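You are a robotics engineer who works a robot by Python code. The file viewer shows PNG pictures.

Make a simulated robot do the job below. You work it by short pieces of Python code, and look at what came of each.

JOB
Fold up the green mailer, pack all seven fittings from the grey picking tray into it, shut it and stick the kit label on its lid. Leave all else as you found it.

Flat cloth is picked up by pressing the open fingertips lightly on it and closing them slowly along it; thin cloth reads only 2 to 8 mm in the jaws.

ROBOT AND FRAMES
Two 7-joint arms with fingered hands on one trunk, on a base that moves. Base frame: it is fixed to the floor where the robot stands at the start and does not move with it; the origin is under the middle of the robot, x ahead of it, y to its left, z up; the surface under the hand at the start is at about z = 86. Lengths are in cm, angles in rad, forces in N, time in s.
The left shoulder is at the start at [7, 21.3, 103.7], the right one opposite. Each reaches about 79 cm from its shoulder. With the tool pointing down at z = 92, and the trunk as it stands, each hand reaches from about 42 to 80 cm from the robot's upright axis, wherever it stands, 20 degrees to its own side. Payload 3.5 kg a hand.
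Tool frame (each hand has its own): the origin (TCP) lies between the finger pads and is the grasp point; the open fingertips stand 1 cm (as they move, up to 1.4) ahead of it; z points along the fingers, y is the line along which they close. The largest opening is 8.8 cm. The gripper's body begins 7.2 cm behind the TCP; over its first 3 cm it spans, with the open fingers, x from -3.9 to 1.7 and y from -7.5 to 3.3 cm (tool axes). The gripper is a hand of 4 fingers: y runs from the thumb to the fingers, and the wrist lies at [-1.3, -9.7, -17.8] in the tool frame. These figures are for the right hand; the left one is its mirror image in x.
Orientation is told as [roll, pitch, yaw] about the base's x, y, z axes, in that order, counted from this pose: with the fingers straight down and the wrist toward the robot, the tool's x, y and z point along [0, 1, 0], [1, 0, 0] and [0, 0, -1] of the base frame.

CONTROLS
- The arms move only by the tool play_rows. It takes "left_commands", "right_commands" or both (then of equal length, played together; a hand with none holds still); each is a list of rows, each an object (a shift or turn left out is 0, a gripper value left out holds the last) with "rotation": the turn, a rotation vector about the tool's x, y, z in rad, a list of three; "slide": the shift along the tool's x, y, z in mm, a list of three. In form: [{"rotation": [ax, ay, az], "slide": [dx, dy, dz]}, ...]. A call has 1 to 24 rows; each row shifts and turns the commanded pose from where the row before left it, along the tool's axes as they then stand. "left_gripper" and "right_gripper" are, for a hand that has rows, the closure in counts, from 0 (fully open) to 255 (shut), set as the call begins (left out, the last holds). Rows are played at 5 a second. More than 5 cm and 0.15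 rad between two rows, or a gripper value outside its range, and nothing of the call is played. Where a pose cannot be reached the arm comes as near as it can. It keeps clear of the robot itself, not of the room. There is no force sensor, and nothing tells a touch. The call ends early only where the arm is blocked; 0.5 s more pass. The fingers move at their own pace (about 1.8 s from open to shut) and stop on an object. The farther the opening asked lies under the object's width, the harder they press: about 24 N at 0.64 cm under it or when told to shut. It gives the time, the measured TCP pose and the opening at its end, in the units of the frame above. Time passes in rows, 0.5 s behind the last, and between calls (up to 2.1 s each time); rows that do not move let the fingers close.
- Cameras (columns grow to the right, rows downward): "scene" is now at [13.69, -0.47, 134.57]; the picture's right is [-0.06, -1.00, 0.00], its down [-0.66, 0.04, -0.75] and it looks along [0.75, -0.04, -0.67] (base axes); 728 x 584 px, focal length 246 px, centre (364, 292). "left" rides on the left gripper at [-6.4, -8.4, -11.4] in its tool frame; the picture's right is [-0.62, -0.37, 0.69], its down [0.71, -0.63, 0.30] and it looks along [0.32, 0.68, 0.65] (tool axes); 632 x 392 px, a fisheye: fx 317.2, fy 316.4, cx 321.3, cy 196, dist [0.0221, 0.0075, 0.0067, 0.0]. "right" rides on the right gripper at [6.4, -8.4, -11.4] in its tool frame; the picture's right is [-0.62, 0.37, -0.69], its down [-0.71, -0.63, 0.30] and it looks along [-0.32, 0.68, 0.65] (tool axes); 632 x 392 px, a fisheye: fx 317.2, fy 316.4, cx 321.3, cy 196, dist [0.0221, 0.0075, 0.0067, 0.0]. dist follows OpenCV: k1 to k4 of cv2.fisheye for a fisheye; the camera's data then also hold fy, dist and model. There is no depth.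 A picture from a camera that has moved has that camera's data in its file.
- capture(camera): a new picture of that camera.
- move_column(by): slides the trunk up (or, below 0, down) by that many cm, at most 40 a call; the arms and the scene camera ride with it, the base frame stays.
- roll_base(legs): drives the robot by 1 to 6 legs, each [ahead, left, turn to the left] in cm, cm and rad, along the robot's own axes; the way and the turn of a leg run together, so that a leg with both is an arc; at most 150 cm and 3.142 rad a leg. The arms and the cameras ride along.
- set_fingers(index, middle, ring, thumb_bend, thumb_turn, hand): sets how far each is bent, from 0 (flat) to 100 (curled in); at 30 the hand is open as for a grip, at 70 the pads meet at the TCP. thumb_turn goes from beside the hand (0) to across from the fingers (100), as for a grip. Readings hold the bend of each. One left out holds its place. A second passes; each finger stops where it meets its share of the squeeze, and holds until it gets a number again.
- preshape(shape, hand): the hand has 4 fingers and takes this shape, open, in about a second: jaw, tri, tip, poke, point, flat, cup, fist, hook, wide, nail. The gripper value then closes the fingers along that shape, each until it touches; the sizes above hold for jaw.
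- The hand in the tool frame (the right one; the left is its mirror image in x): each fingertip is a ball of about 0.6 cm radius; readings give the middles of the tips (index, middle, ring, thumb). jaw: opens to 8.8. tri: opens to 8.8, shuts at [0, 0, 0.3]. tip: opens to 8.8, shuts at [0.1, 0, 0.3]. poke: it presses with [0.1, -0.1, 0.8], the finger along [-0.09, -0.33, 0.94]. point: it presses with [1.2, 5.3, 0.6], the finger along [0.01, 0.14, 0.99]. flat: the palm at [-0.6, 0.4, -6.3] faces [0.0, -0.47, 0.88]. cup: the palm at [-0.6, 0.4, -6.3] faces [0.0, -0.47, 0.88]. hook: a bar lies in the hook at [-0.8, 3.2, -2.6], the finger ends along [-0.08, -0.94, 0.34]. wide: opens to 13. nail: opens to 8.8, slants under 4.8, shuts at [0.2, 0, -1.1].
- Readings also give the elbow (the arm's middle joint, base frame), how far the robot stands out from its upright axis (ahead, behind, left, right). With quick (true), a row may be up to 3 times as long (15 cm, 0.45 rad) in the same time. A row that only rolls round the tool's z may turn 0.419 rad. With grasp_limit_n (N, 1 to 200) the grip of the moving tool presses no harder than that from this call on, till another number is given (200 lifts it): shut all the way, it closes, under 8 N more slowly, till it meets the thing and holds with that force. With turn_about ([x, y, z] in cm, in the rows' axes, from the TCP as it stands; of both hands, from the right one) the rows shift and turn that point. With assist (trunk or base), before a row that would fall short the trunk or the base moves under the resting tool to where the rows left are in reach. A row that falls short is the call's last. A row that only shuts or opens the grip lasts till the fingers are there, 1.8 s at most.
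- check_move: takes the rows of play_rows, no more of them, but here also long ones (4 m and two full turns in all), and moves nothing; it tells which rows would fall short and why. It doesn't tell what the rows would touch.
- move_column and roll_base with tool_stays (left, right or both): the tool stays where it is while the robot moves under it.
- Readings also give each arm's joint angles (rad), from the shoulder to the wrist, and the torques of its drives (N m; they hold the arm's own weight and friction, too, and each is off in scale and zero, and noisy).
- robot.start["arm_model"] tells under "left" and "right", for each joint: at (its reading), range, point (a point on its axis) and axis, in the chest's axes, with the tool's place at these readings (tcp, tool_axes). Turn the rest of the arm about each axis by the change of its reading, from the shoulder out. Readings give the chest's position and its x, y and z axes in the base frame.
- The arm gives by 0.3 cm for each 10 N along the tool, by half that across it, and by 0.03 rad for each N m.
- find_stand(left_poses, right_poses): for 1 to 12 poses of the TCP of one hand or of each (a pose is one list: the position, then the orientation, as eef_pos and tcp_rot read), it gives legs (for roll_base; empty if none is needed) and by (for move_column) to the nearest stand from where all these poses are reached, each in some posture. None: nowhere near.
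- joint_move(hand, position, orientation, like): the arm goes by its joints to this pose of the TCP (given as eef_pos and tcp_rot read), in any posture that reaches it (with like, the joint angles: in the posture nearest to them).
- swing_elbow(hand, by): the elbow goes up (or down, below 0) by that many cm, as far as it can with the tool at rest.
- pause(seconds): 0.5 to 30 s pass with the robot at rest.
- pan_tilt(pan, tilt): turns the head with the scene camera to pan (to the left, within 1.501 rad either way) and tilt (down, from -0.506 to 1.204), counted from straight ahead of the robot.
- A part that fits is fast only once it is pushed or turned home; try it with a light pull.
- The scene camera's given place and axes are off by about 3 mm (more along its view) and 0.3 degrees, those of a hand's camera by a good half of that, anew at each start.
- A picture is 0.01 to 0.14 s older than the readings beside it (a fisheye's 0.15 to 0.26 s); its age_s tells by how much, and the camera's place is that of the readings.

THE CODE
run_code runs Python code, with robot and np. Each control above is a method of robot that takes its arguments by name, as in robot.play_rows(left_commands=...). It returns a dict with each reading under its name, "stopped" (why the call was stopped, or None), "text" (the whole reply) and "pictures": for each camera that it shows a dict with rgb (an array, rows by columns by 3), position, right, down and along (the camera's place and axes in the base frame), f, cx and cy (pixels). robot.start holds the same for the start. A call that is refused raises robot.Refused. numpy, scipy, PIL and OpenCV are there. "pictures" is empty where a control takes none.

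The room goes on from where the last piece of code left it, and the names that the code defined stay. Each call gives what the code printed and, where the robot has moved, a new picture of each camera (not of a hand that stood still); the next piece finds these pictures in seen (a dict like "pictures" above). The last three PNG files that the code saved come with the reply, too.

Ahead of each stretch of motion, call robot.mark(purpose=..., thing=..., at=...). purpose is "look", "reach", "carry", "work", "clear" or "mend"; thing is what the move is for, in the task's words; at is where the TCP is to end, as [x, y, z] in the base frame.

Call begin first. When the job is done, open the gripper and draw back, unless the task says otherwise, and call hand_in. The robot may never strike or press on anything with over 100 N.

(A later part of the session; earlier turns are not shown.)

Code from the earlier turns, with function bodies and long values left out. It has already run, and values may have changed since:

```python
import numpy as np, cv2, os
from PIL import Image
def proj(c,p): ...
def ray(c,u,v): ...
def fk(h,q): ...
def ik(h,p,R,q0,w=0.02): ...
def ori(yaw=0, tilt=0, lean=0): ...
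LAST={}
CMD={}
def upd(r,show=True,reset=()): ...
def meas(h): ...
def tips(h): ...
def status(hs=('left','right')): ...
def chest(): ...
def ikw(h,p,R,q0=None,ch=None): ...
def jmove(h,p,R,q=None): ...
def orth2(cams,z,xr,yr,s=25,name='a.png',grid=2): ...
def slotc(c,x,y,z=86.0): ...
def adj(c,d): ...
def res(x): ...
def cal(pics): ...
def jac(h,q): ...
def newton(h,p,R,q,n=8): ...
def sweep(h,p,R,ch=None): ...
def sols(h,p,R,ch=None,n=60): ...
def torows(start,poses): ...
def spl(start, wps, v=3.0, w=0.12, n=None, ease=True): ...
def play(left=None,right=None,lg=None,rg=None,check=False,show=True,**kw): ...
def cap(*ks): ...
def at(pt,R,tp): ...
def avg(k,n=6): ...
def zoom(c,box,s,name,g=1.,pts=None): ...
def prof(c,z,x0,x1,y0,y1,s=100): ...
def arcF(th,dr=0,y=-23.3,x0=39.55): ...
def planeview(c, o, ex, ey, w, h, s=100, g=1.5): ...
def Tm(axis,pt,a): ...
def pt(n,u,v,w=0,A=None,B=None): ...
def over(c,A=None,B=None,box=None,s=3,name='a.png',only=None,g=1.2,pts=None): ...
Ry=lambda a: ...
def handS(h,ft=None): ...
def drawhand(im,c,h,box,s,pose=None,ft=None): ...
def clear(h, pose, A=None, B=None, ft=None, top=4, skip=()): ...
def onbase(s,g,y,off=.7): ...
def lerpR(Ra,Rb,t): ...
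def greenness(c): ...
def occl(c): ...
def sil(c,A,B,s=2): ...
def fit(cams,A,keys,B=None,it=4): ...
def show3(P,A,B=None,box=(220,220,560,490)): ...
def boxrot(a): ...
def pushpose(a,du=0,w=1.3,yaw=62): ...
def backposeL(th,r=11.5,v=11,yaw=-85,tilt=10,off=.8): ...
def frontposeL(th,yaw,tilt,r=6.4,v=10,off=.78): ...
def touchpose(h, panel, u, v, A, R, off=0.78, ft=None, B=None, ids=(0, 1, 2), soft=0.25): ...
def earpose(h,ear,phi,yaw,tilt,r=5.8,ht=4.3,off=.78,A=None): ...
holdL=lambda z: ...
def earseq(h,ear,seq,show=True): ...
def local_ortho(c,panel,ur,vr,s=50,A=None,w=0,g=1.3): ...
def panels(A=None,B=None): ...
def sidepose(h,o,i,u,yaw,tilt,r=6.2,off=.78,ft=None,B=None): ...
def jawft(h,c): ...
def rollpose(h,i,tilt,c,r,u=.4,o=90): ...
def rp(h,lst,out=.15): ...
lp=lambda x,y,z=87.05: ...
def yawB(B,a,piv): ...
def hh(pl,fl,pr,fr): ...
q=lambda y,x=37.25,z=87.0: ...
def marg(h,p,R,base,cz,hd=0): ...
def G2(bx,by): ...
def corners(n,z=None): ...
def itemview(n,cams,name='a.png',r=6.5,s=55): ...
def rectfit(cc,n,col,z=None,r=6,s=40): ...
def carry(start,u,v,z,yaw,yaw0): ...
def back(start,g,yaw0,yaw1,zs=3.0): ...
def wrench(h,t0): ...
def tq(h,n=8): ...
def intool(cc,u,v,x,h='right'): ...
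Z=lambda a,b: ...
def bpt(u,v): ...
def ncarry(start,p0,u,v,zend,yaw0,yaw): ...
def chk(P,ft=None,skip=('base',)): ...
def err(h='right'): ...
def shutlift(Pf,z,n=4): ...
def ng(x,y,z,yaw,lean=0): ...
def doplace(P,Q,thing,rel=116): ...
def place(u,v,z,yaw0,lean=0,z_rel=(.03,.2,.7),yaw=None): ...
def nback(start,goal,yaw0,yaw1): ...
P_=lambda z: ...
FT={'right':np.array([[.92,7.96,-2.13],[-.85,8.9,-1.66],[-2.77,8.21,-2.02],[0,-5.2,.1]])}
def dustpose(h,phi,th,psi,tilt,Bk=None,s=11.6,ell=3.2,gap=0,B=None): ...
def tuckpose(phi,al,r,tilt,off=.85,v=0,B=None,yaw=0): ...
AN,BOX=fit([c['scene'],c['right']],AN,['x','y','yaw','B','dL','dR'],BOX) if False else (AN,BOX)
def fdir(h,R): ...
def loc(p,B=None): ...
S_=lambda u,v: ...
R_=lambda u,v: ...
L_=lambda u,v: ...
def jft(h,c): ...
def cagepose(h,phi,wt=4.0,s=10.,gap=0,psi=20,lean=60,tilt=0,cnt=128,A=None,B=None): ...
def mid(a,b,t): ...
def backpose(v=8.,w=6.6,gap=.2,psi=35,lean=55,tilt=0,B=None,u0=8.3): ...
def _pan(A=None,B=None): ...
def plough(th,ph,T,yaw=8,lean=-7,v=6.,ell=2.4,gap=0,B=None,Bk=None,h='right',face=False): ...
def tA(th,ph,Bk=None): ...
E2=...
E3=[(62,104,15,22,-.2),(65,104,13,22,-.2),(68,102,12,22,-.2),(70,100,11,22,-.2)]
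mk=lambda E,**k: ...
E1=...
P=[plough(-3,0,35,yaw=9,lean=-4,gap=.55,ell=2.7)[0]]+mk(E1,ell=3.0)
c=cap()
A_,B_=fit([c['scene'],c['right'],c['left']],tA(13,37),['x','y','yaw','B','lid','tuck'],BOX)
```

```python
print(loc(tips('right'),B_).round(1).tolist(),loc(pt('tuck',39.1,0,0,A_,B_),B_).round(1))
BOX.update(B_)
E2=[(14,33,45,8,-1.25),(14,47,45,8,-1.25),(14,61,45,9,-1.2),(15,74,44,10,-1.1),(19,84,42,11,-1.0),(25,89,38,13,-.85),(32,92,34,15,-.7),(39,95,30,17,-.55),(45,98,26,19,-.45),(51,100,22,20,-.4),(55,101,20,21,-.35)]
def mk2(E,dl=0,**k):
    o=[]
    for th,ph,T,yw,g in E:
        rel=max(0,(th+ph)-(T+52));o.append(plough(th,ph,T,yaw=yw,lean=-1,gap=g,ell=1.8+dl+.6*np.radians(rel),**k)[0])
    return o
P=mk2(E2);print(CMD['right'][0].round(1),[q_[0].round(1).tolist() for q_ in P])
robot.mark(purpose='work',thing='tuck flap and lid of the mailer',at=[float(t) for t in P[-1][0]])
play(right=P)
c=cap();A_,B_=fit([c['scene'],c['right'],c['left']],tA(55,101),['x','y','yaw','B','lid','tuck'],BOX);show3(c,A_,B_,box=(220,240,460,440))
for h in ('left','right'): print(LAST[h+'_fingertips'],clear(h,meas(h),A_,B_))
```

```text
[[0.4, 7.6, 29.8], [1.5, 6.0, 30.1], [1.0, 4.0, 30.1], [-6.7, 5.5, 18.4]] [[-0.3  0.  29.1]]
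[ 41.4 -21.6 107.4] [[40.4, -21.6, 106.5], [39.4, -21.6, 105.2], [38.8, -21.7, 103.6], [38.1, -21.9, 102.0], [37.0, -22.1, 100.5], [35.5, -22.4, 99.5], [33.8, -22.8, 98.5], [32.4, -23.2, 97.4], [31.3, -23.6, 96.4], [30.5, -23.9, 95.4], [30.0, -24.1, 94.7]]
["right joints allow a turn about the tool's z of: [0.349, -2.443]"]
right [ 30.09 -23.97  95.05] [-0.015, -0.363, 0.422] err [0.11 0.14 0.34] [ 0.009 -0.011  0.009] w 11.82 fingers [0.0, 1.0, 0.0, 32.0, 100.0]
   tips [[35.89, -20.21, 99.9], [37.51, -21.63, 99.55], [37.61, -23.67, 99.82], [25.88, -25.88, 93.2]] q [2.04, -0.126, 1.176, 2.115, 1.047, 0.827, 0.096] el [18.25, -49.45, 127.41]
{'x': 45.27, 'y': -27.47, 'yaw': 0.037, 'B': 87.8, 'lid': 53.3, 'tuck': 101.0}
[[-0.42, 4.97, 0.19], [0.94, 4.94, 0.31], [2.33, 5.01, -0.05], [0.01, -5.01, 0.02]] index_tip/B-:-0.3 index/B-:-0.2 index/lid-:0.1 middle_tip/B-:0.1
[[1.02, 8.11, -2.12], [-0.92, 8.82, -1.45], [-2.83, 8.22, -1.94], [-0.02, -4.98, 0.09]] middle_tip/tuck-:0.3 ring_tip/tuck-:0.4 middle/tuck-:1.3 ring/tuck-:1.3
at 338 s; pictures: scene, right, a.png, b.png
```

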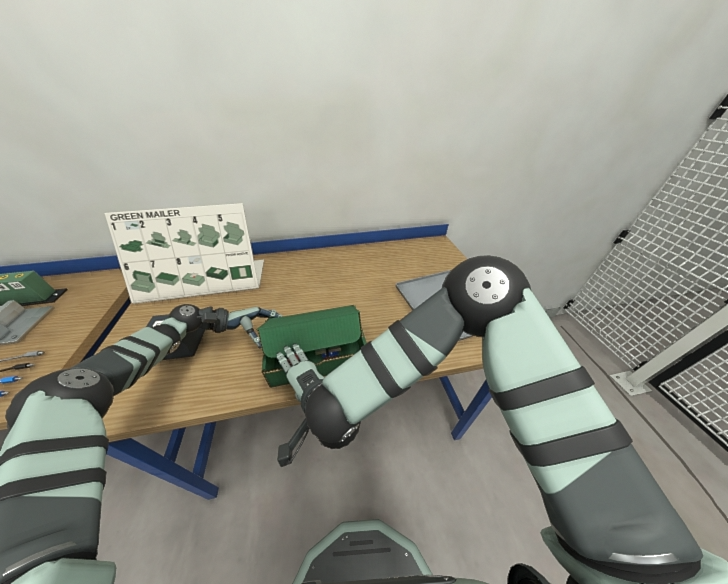

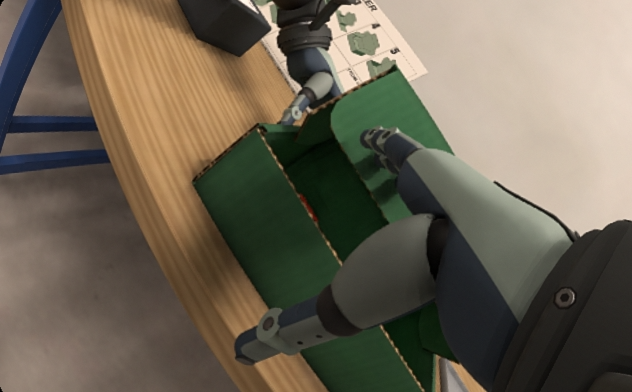

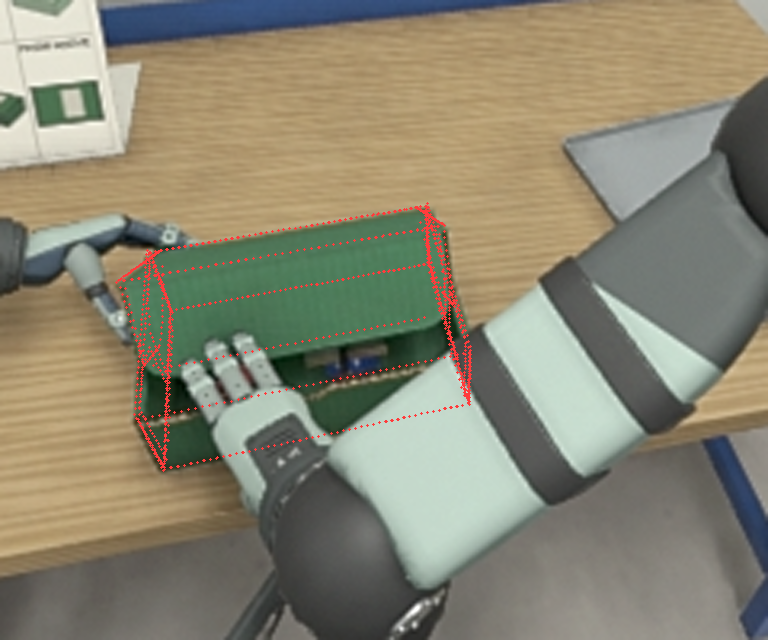

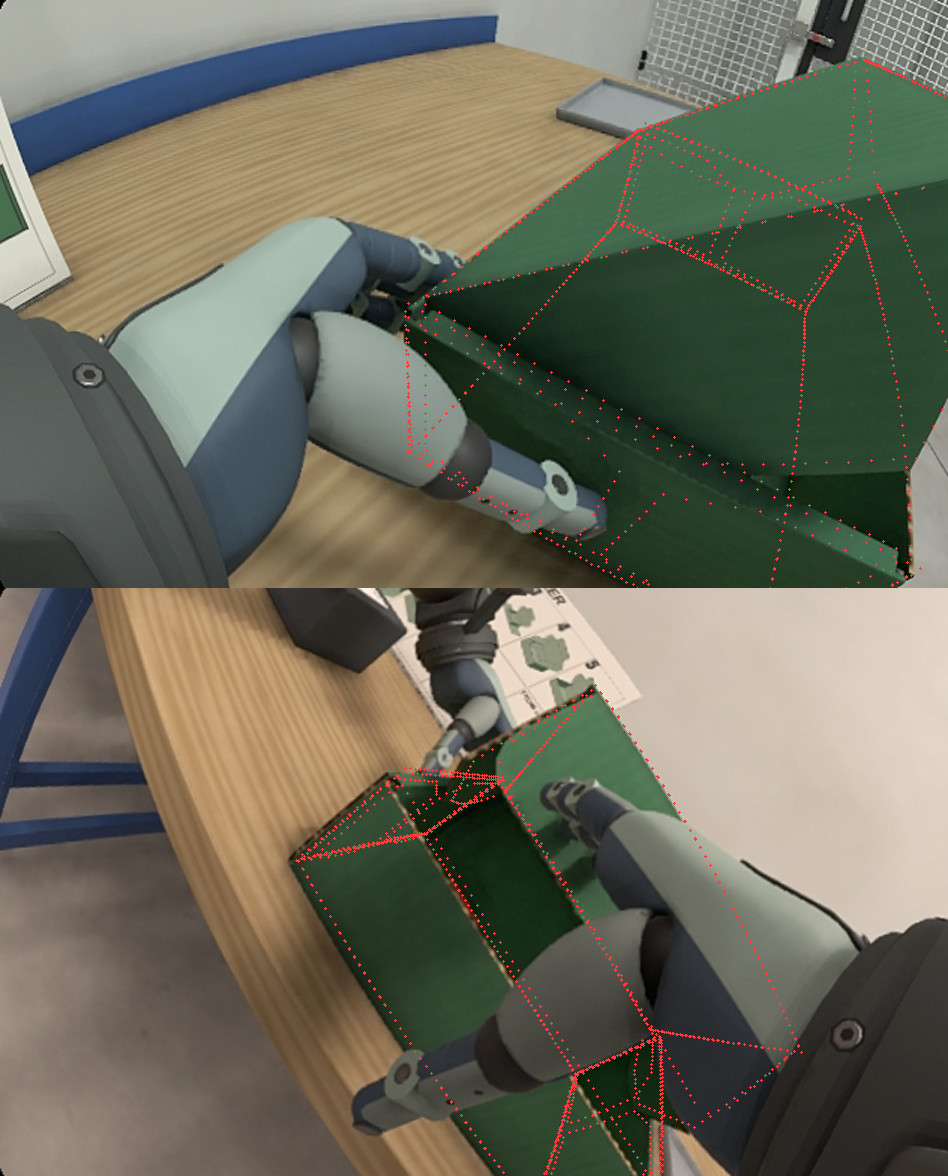

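```python
cs,cr=avg('scene',6),avg('right',4)
def draw(c,box,s,curves,g=1.6):
    im=zoom(c,box,s,None,g)
    for Pn,col in curves:
        for p,q in zip(Pn,np.roll(Pn,-1,0)):
            X=np.linspace(p,q,max(2,int(np.linalg.norm(p-q)*3)));X=X[(X-c['position'])@c['along']>1]
            for u,v in (proj(c,X)+.5-box[:2])*s: cv2.circle(im,(int(u),int(v)),1,col,-1)
    return im
cv=[(panels({**A_,'tuck':t},B_)['tuck'][1],col) for t,col in ((90,(0,200,255)),(100,(255,50,50)))]+[(panels(A_,B_)['F'][1],(255,255,0))]
Image.fromarray(draw(cr,(180,50,480,392),3.6,cv)).save('a.png');Image.fromarray(draw(cs,(255,300,375,395),10,cv,1.4)).save('b.png')
print(loc(tips('right'),B_).round(2).tolist())
for t in (90,95,100): print(t,loc(pt('tuck',39.1,0,-.16,{**A_,'tuck':t},B_),B_).round(2),((np.linalg.inv(panels({**A_,'tuck':t},B_)['tuck'][0])@np.c_[tips('right'),np.ones(4)].T).T[:3,:3]-[32.05,0,0]).round(2).tolist())
```

```text
[[-9.1, 7.59, 13.7], [-7.55, 6.12, 13.35], [-7.52, 4.08, 13.62], [-19.32, 2.3, 7.0]]
90 [[-8.47 -0.   12.53]] [[6.54, 7.59, -1.39], [5.83, 6.12, 0.04], [5.6, 4.08, -0.11]]
95 [[-7.98  0.   12.15]] [[6.39, 7.59, -1.95], [5.81, 6.12, -0.47], [5.57, 4.08, -0.6]]
100 [[-7.47 -0.   11.82]] [[6.2, 7.59, -2.5], [5.75, 6.12, -0.97], [5.5, 4.08, -1.08]]
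at 338 s; pictures: a.png, b.png
```

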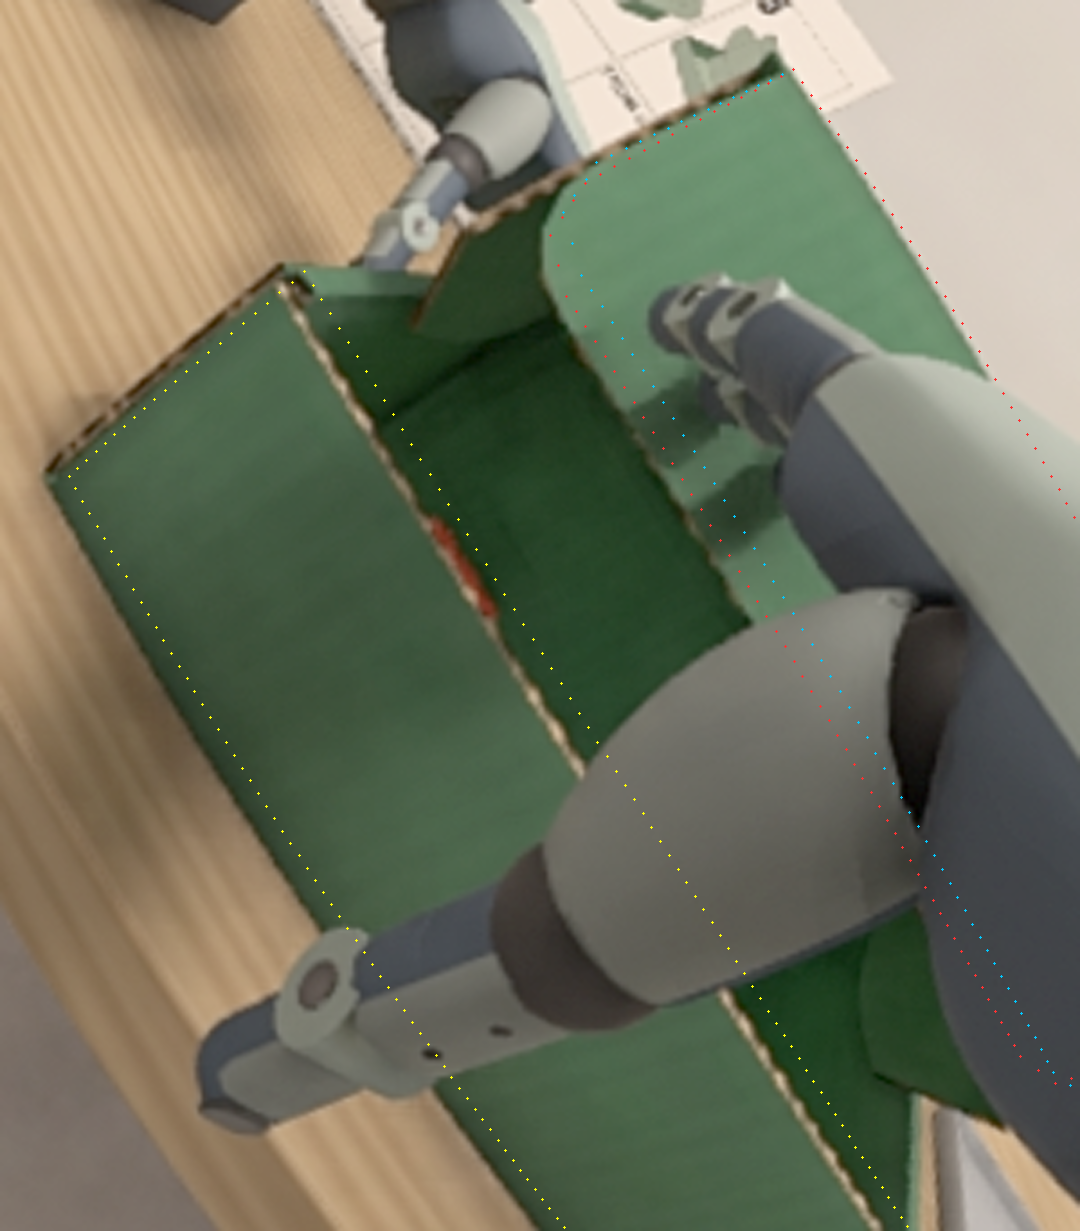

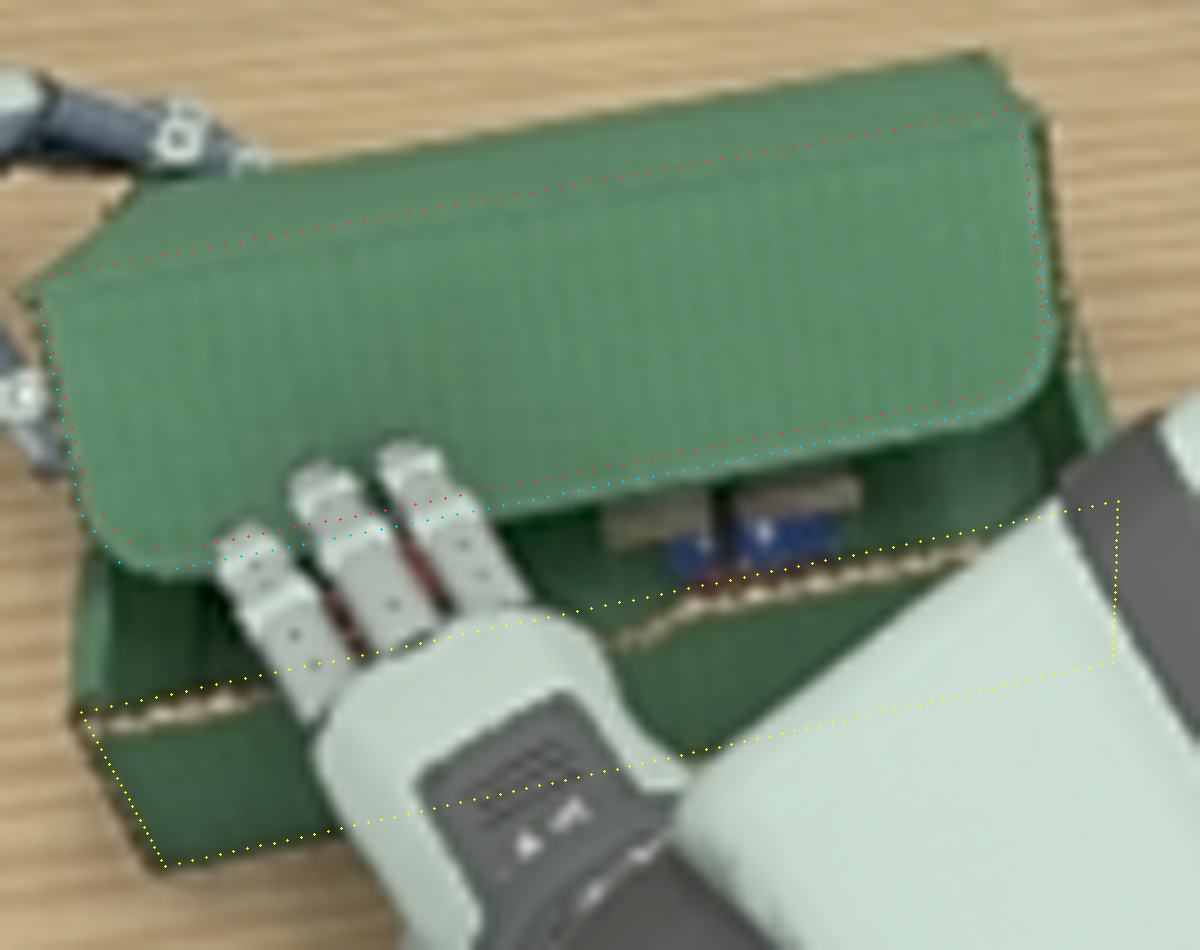

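```python
def sect(obs,B):
    T=np.linalg.inv(panels(AN,B)['base'][0]);A=np.zeros((2,2));b=np.zeros(2)
    for c_,u,v in obs:
        d=(T[:3,:3]@ray(c_,u,v))[[0,2]];d/=np.linalg.norm(d);o=(T@np.r_[c_['position'],1])[[0,2]];M=np.eye(2)-np.outer(d,d);A+=M;b+=M@o
    return np.linalg.solve(A,b)
R_=lambda u,v:(cr,180+u/3.6-.5,50+v/3.6-.5);S_=lambda u,v:(cs,255+u/10-.5,300+v/10-.5)
for k,ro,so in (('edge',[(600,385),(745,615)],[(520,520),(900,437)]),('wall',[(330,365),(575,765),(800,1100)],[(150,715),(800,580)]),('crease',[(810,115),(985,375)],[(200,268),(800,170)]),('bottom',[(100,570),(315,925)],[(170,872),(680,768)])):
    print(k,[sect([R_(*a),S_(*b)],B_).round(2).tolist() for a in ro for b in so])
print(loc(cr['position'],B_),loc(cs['position'],B_))
```

```text
edge [[-8.22, 11.57], [-7.92, 11.5], [-8.24, 11.61], [-7.95, 11.54]]
wall [[-8.56, 7.32], [-8.48, 7.29], [-8.48, 7.2], [-8.4, 7.16], [-8.64, 7.45], [-8.57, 7.42]]
crease [[-4.21, 17.62], [-4.41, 17.61], [-4.33, 17.74], [-4.52, 17.73]]
bottom [[-7.88, -0.85], [-8.24, -0.54], [-7.67, -1.21], [-8.03, -0.9]]
[[-28.52529458   5.7726506   16.53455484]] [[-43.9815123   -3.14391192  60.10009056]]
at 338 s; pictures: none, as the robot has not moved
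```

```python
BOX.update(B_);yb=np.degrees(BOX['yaw']);ex=np.array([np.cos(BOX['yaw']),np.sin(BOX['yaw']),0]);ey=np.array([-ex[1],ex[0],0])
p,R=CMD['right'];t0=p+R@FT['right'][1]
P=[at(t0+ex*du+[0,0,-dz],ori(yb+21,T,-1),FT['right'][1]) for du,dz,T in ((0,.7,19),(0,1.7,17),(0,2.7,15),(0,3.6,13),(-.03,4.3,12),(-.1,4.95,10.5))]
robot.mark(purpose='work',thing='tuck flap and lid of the mailer',at=[float(t) for t in P[-1][0]])
play(right=P)
c=cap();A_,B_=fit([c['scene'],c['right'],c['left']],tA(68,101,88),['x','y','yaw','B','lid'],BOX)
cs,cr=avg('scene',4),avg('right',3)
zoom(cr,(170,30,480,392),3.4,'a.png',1.7);zoom(cs,(255,300,375,395),10,'b.png',1.4)
print(loc(tips('right'),B_).round(2).tolist())
```

```text
["right joints allow a turn about the tool's z of: [0.524, -2.443]"]
right [ 29.68 -24.39  91.26] [-0.017, -0.18, 0.411] err [ 0.43 -0.07  0.14] [-0.001  0.003  0.005] w 11.82 fingers [0.0, 0.0, 0.0, 32.0, 100.0]
   tips [[36.23, -20.38, 94.78], [37.78, -21.84, 94.45], [37.88, -23.86, 94.69], [25.21, -26.36, 90.28]] q [1.983, -0.122, 1.148, 2.023, 0.972, 0.656, -0.026] el [19.16, -49.92, 125.79]
{'x': 44.94, 'y': -27.59, 'yaw': 0.044, 'B': 74.4, 'lid': 67.4}
[[-8.39, 7.58, 8.58], [-6.9, 6.05, 8.25], [-6.88, 4.03, 8.49], [-19.65, 2.09, 4.08]]
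at 341 s; pictures: scene, right, a.png, b.png
```

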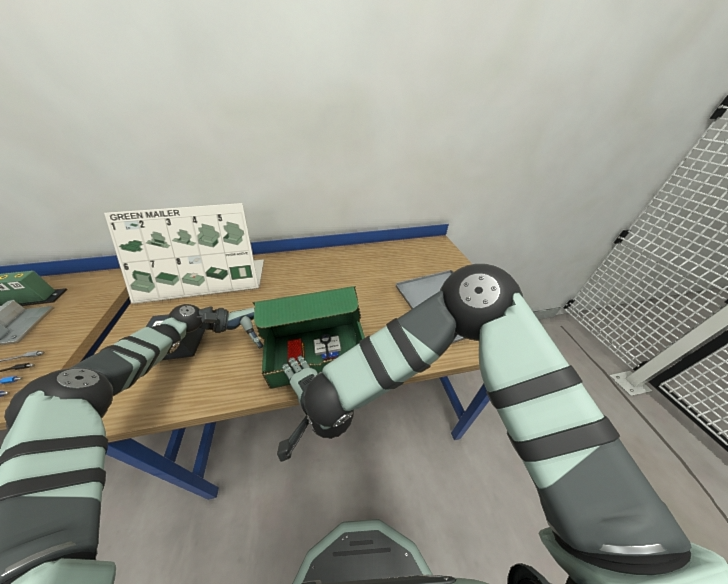

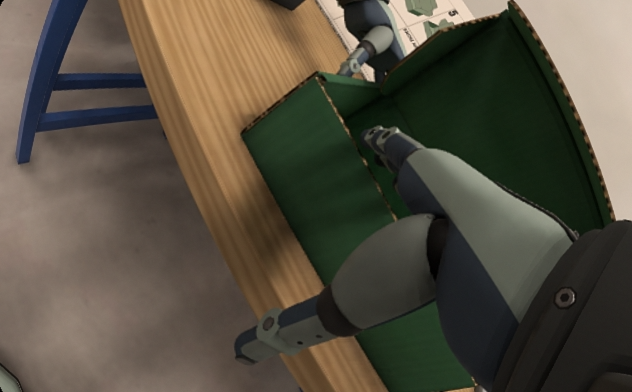

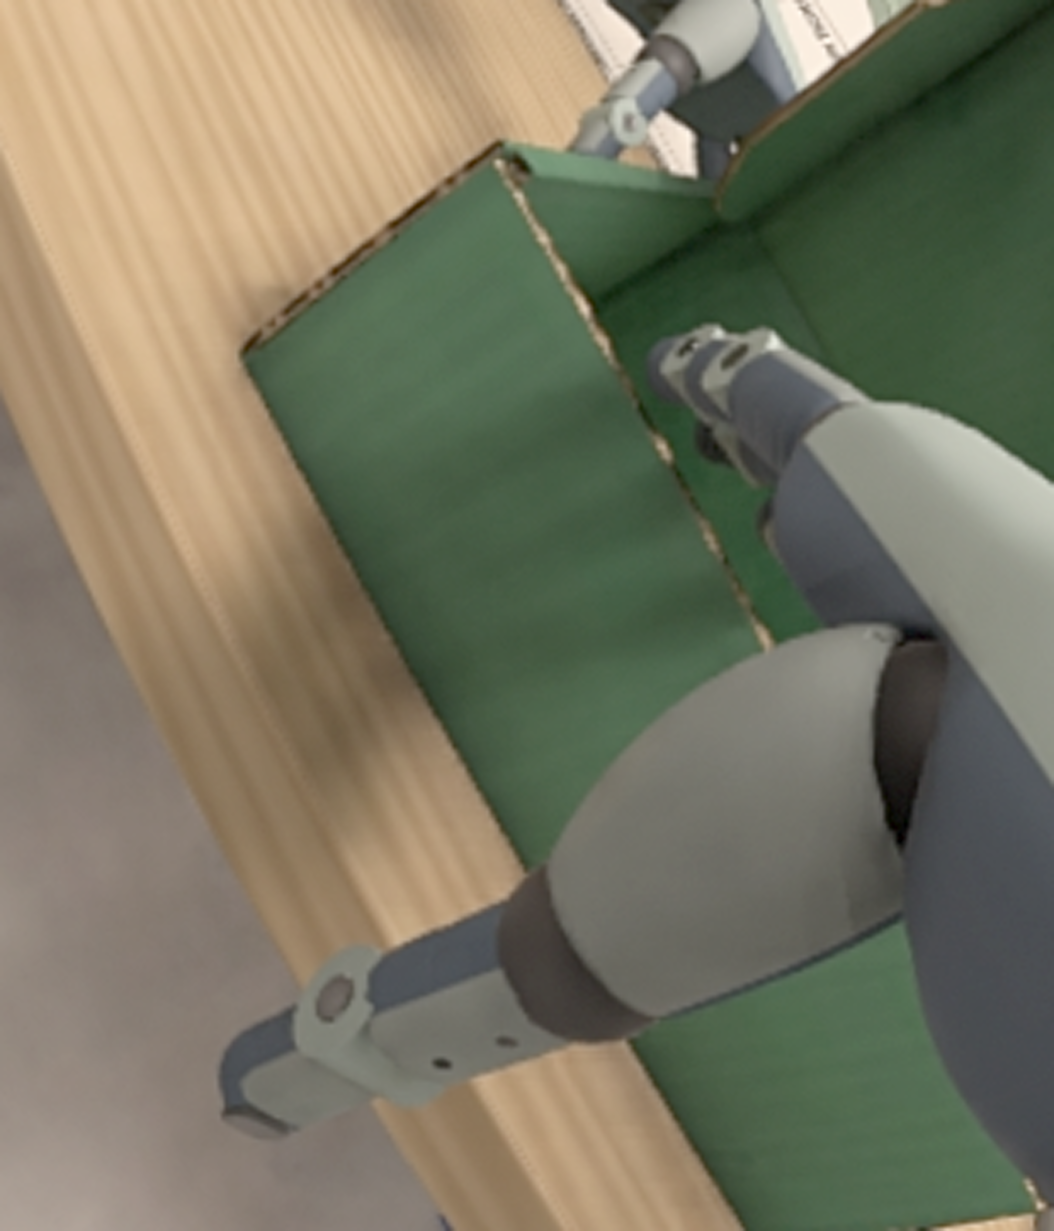

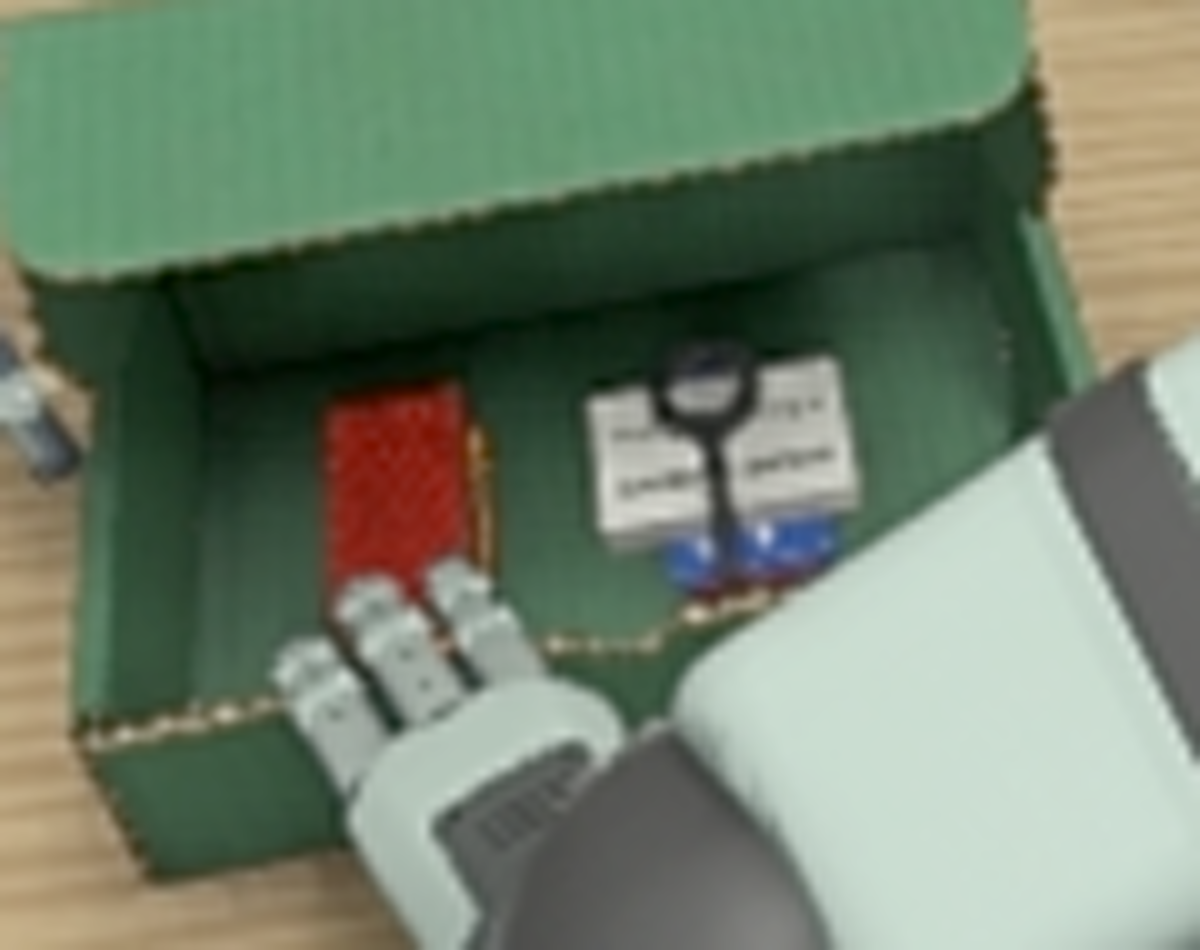

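```python
CMD['right']=meas('right')
A_,B_=fit([c['scene'],c['right'],c['left']],tA(22,72,89),['x','y','yaw','B','lid','tuck'],BOX)
A_,B_=fit([c['scene'],c['right'],c['left']],A_,['x','y','yaw','B','lid'],B_)
cv=[(panels({**A_,'tuck':t},B_)['tuck'][1],col) for t,col in ((60,(0,200,255)),(70,(255,50,50)),(80,(255,255,255)))]+[(panels(A_,B_)['F'][1],(255,255,0)),(panels(A_,B_)['lid'][1],(255,255,0))]
Image.fromarray(draw(cr,(220,0,632,300),3.2,cv)).save('a.png');Image.fromarray(draw(cs,(245,275,375,395),9,cv,1.4)).save('b.png')
```

```text
{'x': 44.91, 'y': -27.64, 'yaw': -0.001, 'B': 91.6, 'lid': 26.2, 'tuck': 74.2}
{'x': 44.91, 'y': -27.61, 'yaw': 0.001, 'B': 91.4, 'lid': 26.4}
at 341 s; pictures: a.png, b.png
```

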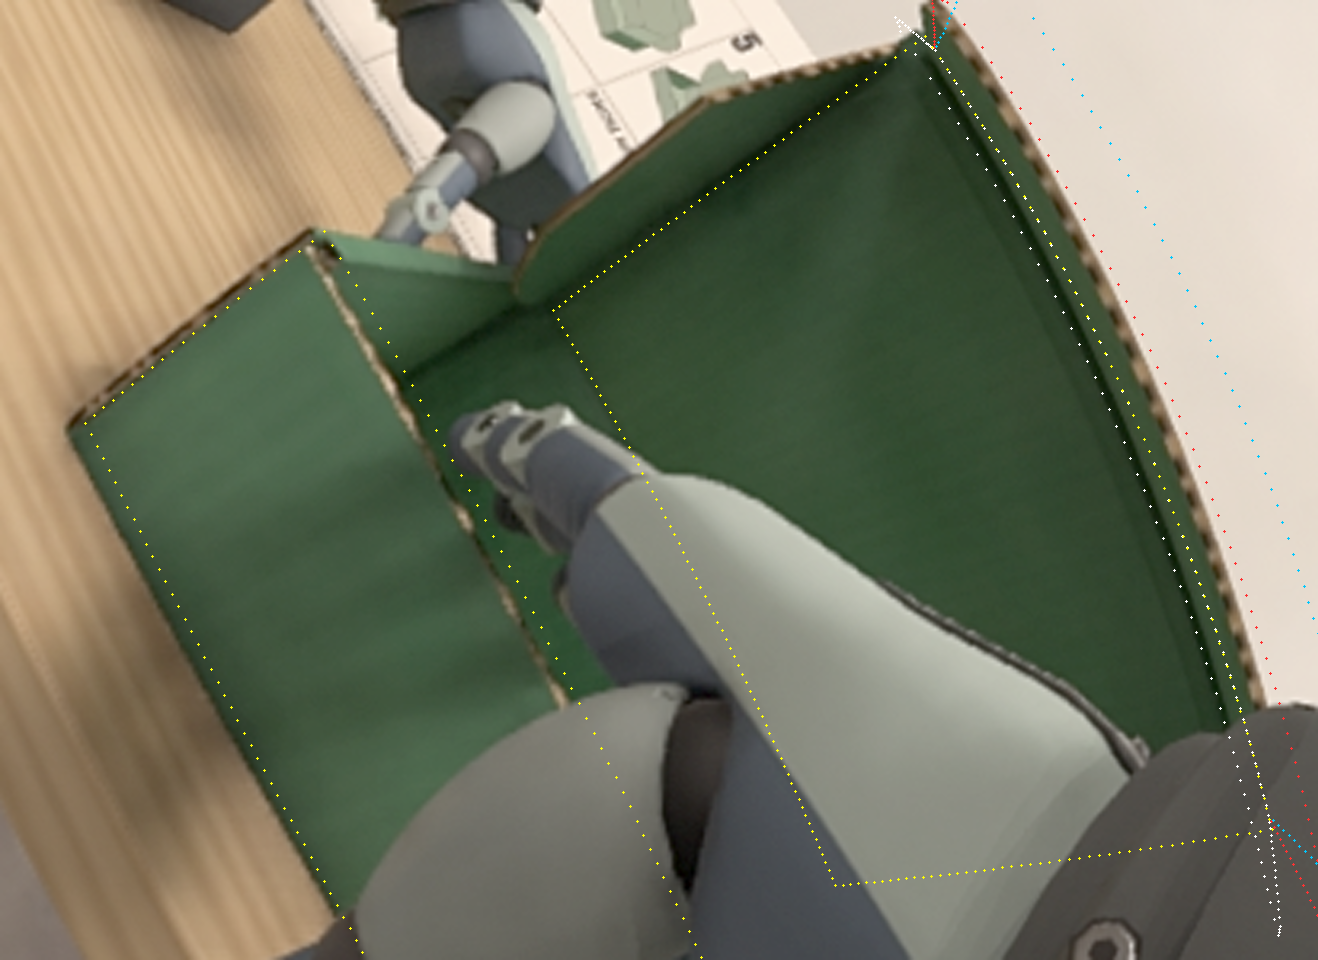

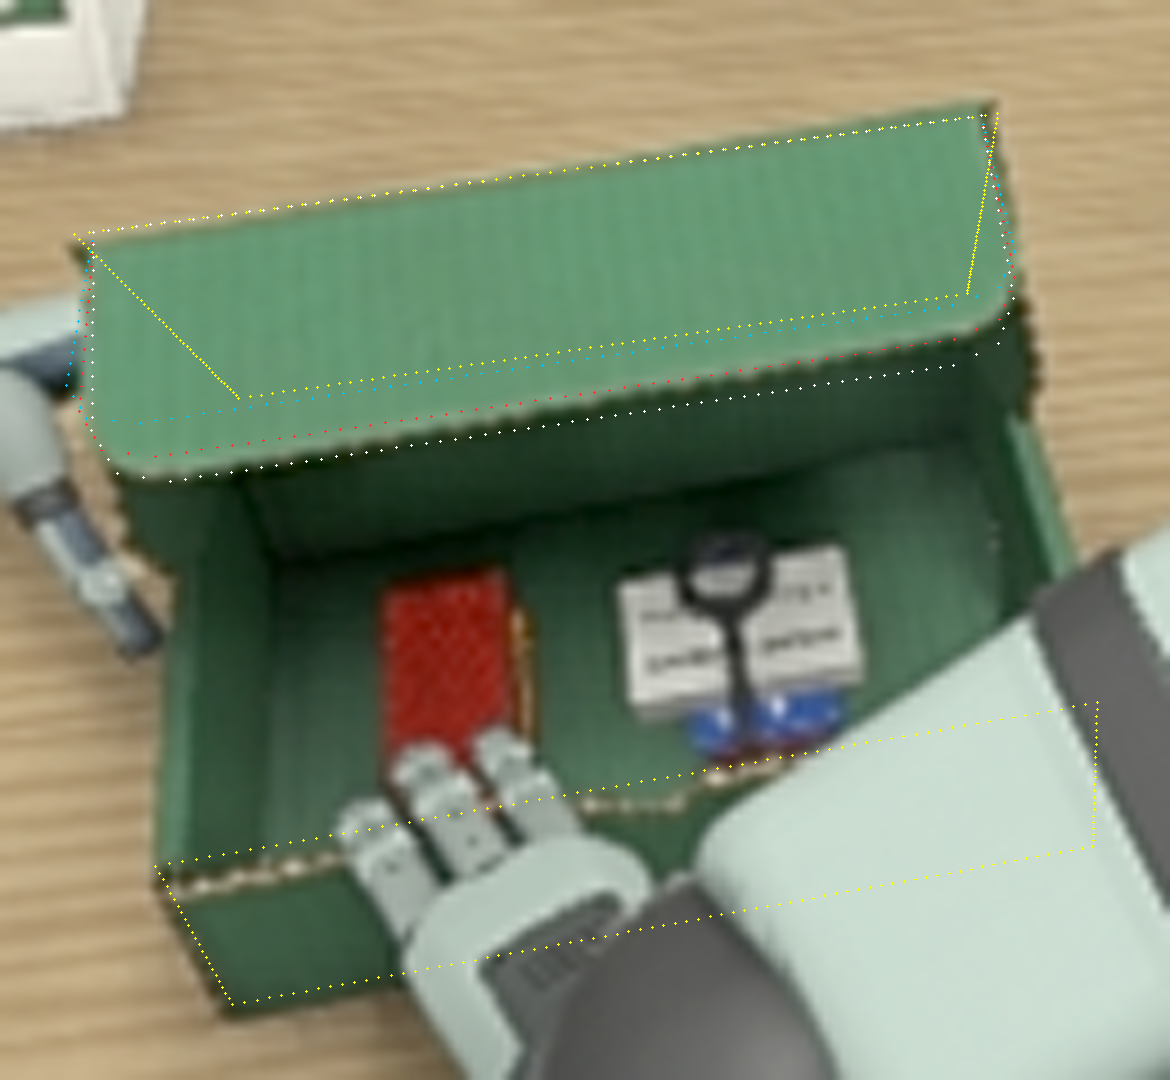

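```python
A_,B_=fit([c['scene']],A_,['x','y','yaw','lid'],{**B_,'yaw':.035})
BOX.update(x=45.0,y=-27.52,yaw=.037);yb=np.degrees(BOX['yaw'])
CT=105;ftT=jft('right',CT)
def tpose(th,ph,T,r=4.0,gap=0,yaw=10,v=3.5,B=None,Bk=89):
    A=tA(th,ph,Bk);R=ori(np.degrees((B or BOX)['yaw'])+yaw,T);return at(pt('tuck',32.05+r,v,-.16-.68-gap,A,B),R,ftT[3]),A
TS=[(27,74,0,.8),(30,83,1,0),(35,90,3,-.15),(42,94,7,-.2),(49,98,11,-.2),(55,101,15,-.2),(60,102.5,18,-.2),(64,103,20,-.2),(68,102,23,-.2),(72,100,26,-.2)]
for th,ph,T,g in TS:
    P,A=tpose(th,ph,T,gap=g);W=P[0]+ftT@P[1].T
    print(th,ph,T,P[0].round(1),'edge',loc(pt('tuck',39.1,0,-.16,A))[0,[0,2]].round(2),'mid',(np.linalg.inv(panels(A)['lid'][0])@np.r_[W[1],1])[:3].round(2)-[16.08,0,0],clear('right',P,A,ft=ftT,top=5),marg('right',*P,(-12,-30),115.6,-.15))
```

```text
{'x': 45.68, 'y': -27.44, 'yaw': 0.055, 'lid': 28.6}
27 74 0 [ 45.2 -23.4 109.5] edge [-5.86 20.92] mid [15.41  3.79 -2.62] thumb_tip/tuck-:0.8 index_tip/lid-:1.6 index_tip/tuck-:1.8 thumb/tuck-:1.8 middle_tip/lid-:1.9 0.08
30 83 1 [ 44.7 -23.4 107.6] edge [-6.2 19.1] mid [13.85  3.79 -2.03] thumb_tip/tuck-:0.0 index_tip/lid-:1.0 thumb/tuck-:1.0 middle_tip/lid-:1.3 index/lid-:1.6 0.13
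35 90 3 [ 43.8 -23.5 106. ] edge [-6.69 17.05] mid [12.91  3.79 -1.71] thumb_tip/tuck-:-0.1 index_tip/lid-:0.7 thumb/tuck-:0.8 middle_tip/lid-:1.0 ring_tip/lid-:1.3 0.18
42 94 7 [ 42.7 -23.5 104.3] edge [-7.36 14.79] mid [12.28  3.78 -1.47] thumb_tip/tuck-:-0.2 index_tip/lid-:0.5 middle_tip/lid-:0.7 thumb/tuck-:0.7 ring_tip/lid-:1.1 0.23
49 98 11 [ 41.8 -23.5 102.6] edge [-7.69 12.53] mid [11.72  3.77 -1.23] thumb_tip/tuck-:-0.2 index_tip/lid-:0.3 middle_tip/lid-:0.5 thumb/tuck-:0.7 ring_tip/lid-:0.8 0.27
55 101 15 [ 41.2 -23.6 101.1] edge [-7.76 10.66] mid [11.32  3.76 -1.08] thumb_tip/tuck-:-0.2 index_tip/lid-:0.2 middle_tip/lid-:0.3 thumb/tuck-:0.6 ring_tip/lid-:0.7 0.28
60 102.5 18 [ 40.7 -23.6  99.9] edge [-7.77  9.19] mid [11.03  3.74 -0.92] thumb_tip/tuck-:-0.2 index_tip/lid-:0.0 middle_tip/lid-:0.2 ring_tip/lid-:0.5 thumb/tuck-:0.6 0.29
64 103 20 [ 40.5 -23.6  98.9] edge [-7.76  8.05] mid [10.83  3.73 -0.75] thumb_tip/tuck-:-0.2 index_tip/lid-:-0.1 middle_tip/lid-:-0.0 ring_tip/lid-:0.3 thumb/tuck-:0.6 0.32
68 102 23 [ 40.1 -23.7  98. ] edge [-7.85  6.95] mid [10.81  3.71 -0.66] index_tip/lid-:-0.2 thumb_tip/tuck-:-0.2 middle_tip/lid-:-0.1 ring_tip/lid-:0.2 index/lid-:0.6 0.32
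72 100 26 [ 39.8 -23.7  97. ] edge [-7.99  5.85] mid [10.87  3.68 -0.57] index_tip/lid-:-0.3 middle_tip/lid-:-0.2 thumb_tip/tuck-:-0.2 ring_tip/lid-:0.1 index/lid-:0.5 0.44
at 341 s; pictures: none, as the robot has not moved
```

```python
TS=[(27.5,74,10,4.7,.7),(30,82,10,4.65,0),(35,89,11,4.55,-.15),(42,94,12,4.4,-.2),(49,98,14,4.3,-.2),(55,101,16,4.2,-.2),(59,102.5,18,4.1,-.2)]
PT=[tpose(th,ph,T,r=r_,gap=g,yaw=12)[0] for th,ph,T,r_,g in TS]
G=PT[0];s=CMD['right']
W=[(np.array([28.5,-24.4,96.5]),ori(yb+20,13)),(np.array([30.,-24.2,104.5]),ori(yb+18,20)),(np.array([36.5,-23.8,110.8]),ori(yb+15,18)),(G[0]+[-1,0,2.0],ori(yb+12,12)),G]
PA=spl(s,W,v=4.2);A0_=tA(27.5,74,90)
for i,q_ in enumerate(PA):
    o=[]
    for dur in (1.0,2.2):
        t=min(1,(i+1)*.2/dur);o.append(clear('right',q_,A0_,ft=FT['right']*(1-t)+ftT*t,top=2))
    print(q_[0].round(1),o,marg('right',*q_,(-12,-30),115.6,-.15))
play(right=PA+PT[1:],check=True)
```

```text
[ 28.9 -24.4  93.8] ['middle_tip/F-:1.9 ring_tip/F-:2.1', 'middle_tip/F+:2.3 ring_tip/F+:2.4'] 0.29
[ 28.5 -24.4  96.5] ['middle_tip/F-:4.4 ring_tip/F-:4.5', 'middle_tip/F-:4.9 ring_tip/F-:5.0'] 0.29
[ 28.8 -24.4  99.7] ['middle/tuck+:5.0 ring/tuck+:5.2', 'middle/tuck+:4.1 ring/tuck+:4.3'] 0.30
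[ 29.6 -24.2 103.2] ['middle/tuck-:4.2 ring/tuck+:4.3', 'middle_tip/tuck-:2.4 ring_tip/tuck-:2.4'] 0.32
[ 31.1 -24.1 106.5] ['ring_tip/tuck-:3.4 ring/tuck-:3.6', 'middle_tip/tuck-:2.3 ring_tip/tuck-:2.4'] 0.36
[ 33.9 -24.  109.4] ['middle_tip/tuck-:2.7 ring_tip/tuck-:2.8', 'middle_tip/tuck-:3.9 ring_tip/tuck-:4.1'] 0.39
[ 37.  -23.8 110.9] ['middle_tip/tuck-:3.4 index_tip/tuck-:3.5', 'middle_tip/tuck-:4.4 index_tip/tuck-:4.6'] 0.38
[ 40.4 -23.5 111.6] ['thumb_tip/tuck-:3.0 middle_tip/tuck-:3.2', 'thumb_tip/tuck-:3.2 middle_tip/tuck-:3.9'] 0.33
[ 43.  -23.3 111.8] ['thumb_tip/tuck-:2.8 index_tip/tuck-:3.0', 'thumb_tip/tuck-:2.8 thumb/tuck-:3.7'] 0.27
[ 44.2 -23.3 109.8] ['thumb_tip/tuck-:0.7 index_tip/lid-:1.6', 'thumb_tip/tuck-:0.7 thumb/tuck-:1.7'] 0.24
every row is in reach
right fingertips at the last pose, as now bent (base frame): [[47.3, -20.8, 104.6], [48.6, -22.4, 104.3], [48.3, -24.5, 104.5], [36.1, -24.6, 98.4]]
at 341 s; pictures: scene
```

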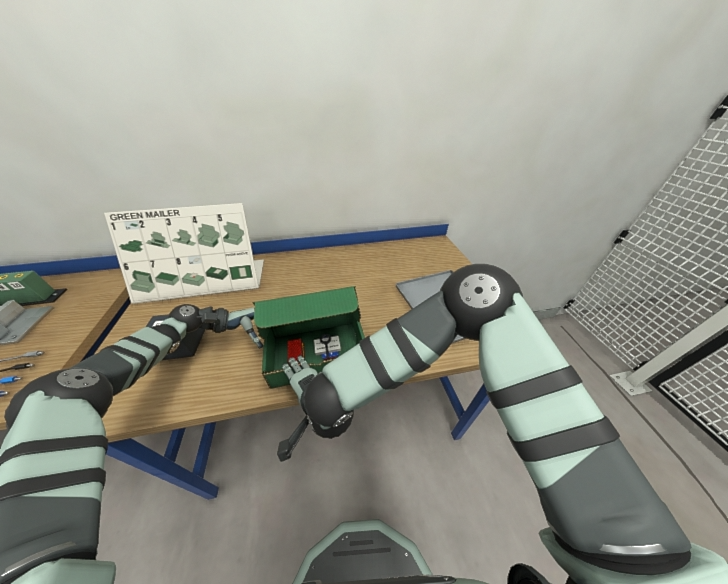

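```python
robot.mark(purpose='mend',thing='tuck flap and lid of the mailer',at=[float(t) for t in PT[-1][0]])
play(right=PA+PT[1:],rg=CT)
c=cap();A_,B_=fit([c['scene'],c['right'],c['left']],tA(58,102,89),['x','y','B','lid'],BOX)
cs,cr=avg('scene',5),avg('right',3)
cv=[(panels(A_,B_)['tuck'][1],(255,50,50)),(panels(A_,B_)['F'][1],(255,255,0))]
Image.fromarray(draw(cr,(60,60,480,392),3.2,cv)).save('a.png');Image.fromarray(draw(cs,(255,300,375,395),10,cv,1.4)).save('b.png')
print(LAST['right_fingertips'],loc(tips('right'),B_).round(2).tolist(),clear('right',meas('right'),A_,B_))
```

```text
["right joints allow a turn about the tool's z of: [0.524, -2.269]"]
right [ 40.65 -23.49 100.05] [0.006, -0.31, 0.243] err [-0.11  0.01 -0.03] [ 0.005  0.005 -0.002] w 5.38 jaw [47.0, 47.0, 47.0, 44.0, 99.0]
   tips [[43.58, -22.24, 100.73], [43.96, -23.54, 100.83], [44.25, -25.01, 100.99], [37.62, -24.19, 98.76]] q [2.053, -0.101, 1.227, 1.677, 0.965, 0.511, -0.173] el [18.44, -50.3, 128.29]
{'x': 45.19, 'y': -27.57, 'B': 87.1, 'lid': 64.1}
[[0.51, 3.2, 0.31], [-0.85, 3.29, 0.23], [-2.34, 3.27, 0.05], [0.05, -3.35, 0.28]] [[-1.41, 5.38, 14.53], [-1.07, 4.07, 14.63], [-0.84, 2.59, 14.79], [-7.43, 3.66, 12.56]] index_tip/lid-:0.3 thumb_tip/tuck-:0.3 middle_tip/lid-:0.5 ring_tip/lid-:0.8
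at 345 s; pictures: scene, right, a.png, b.png
```

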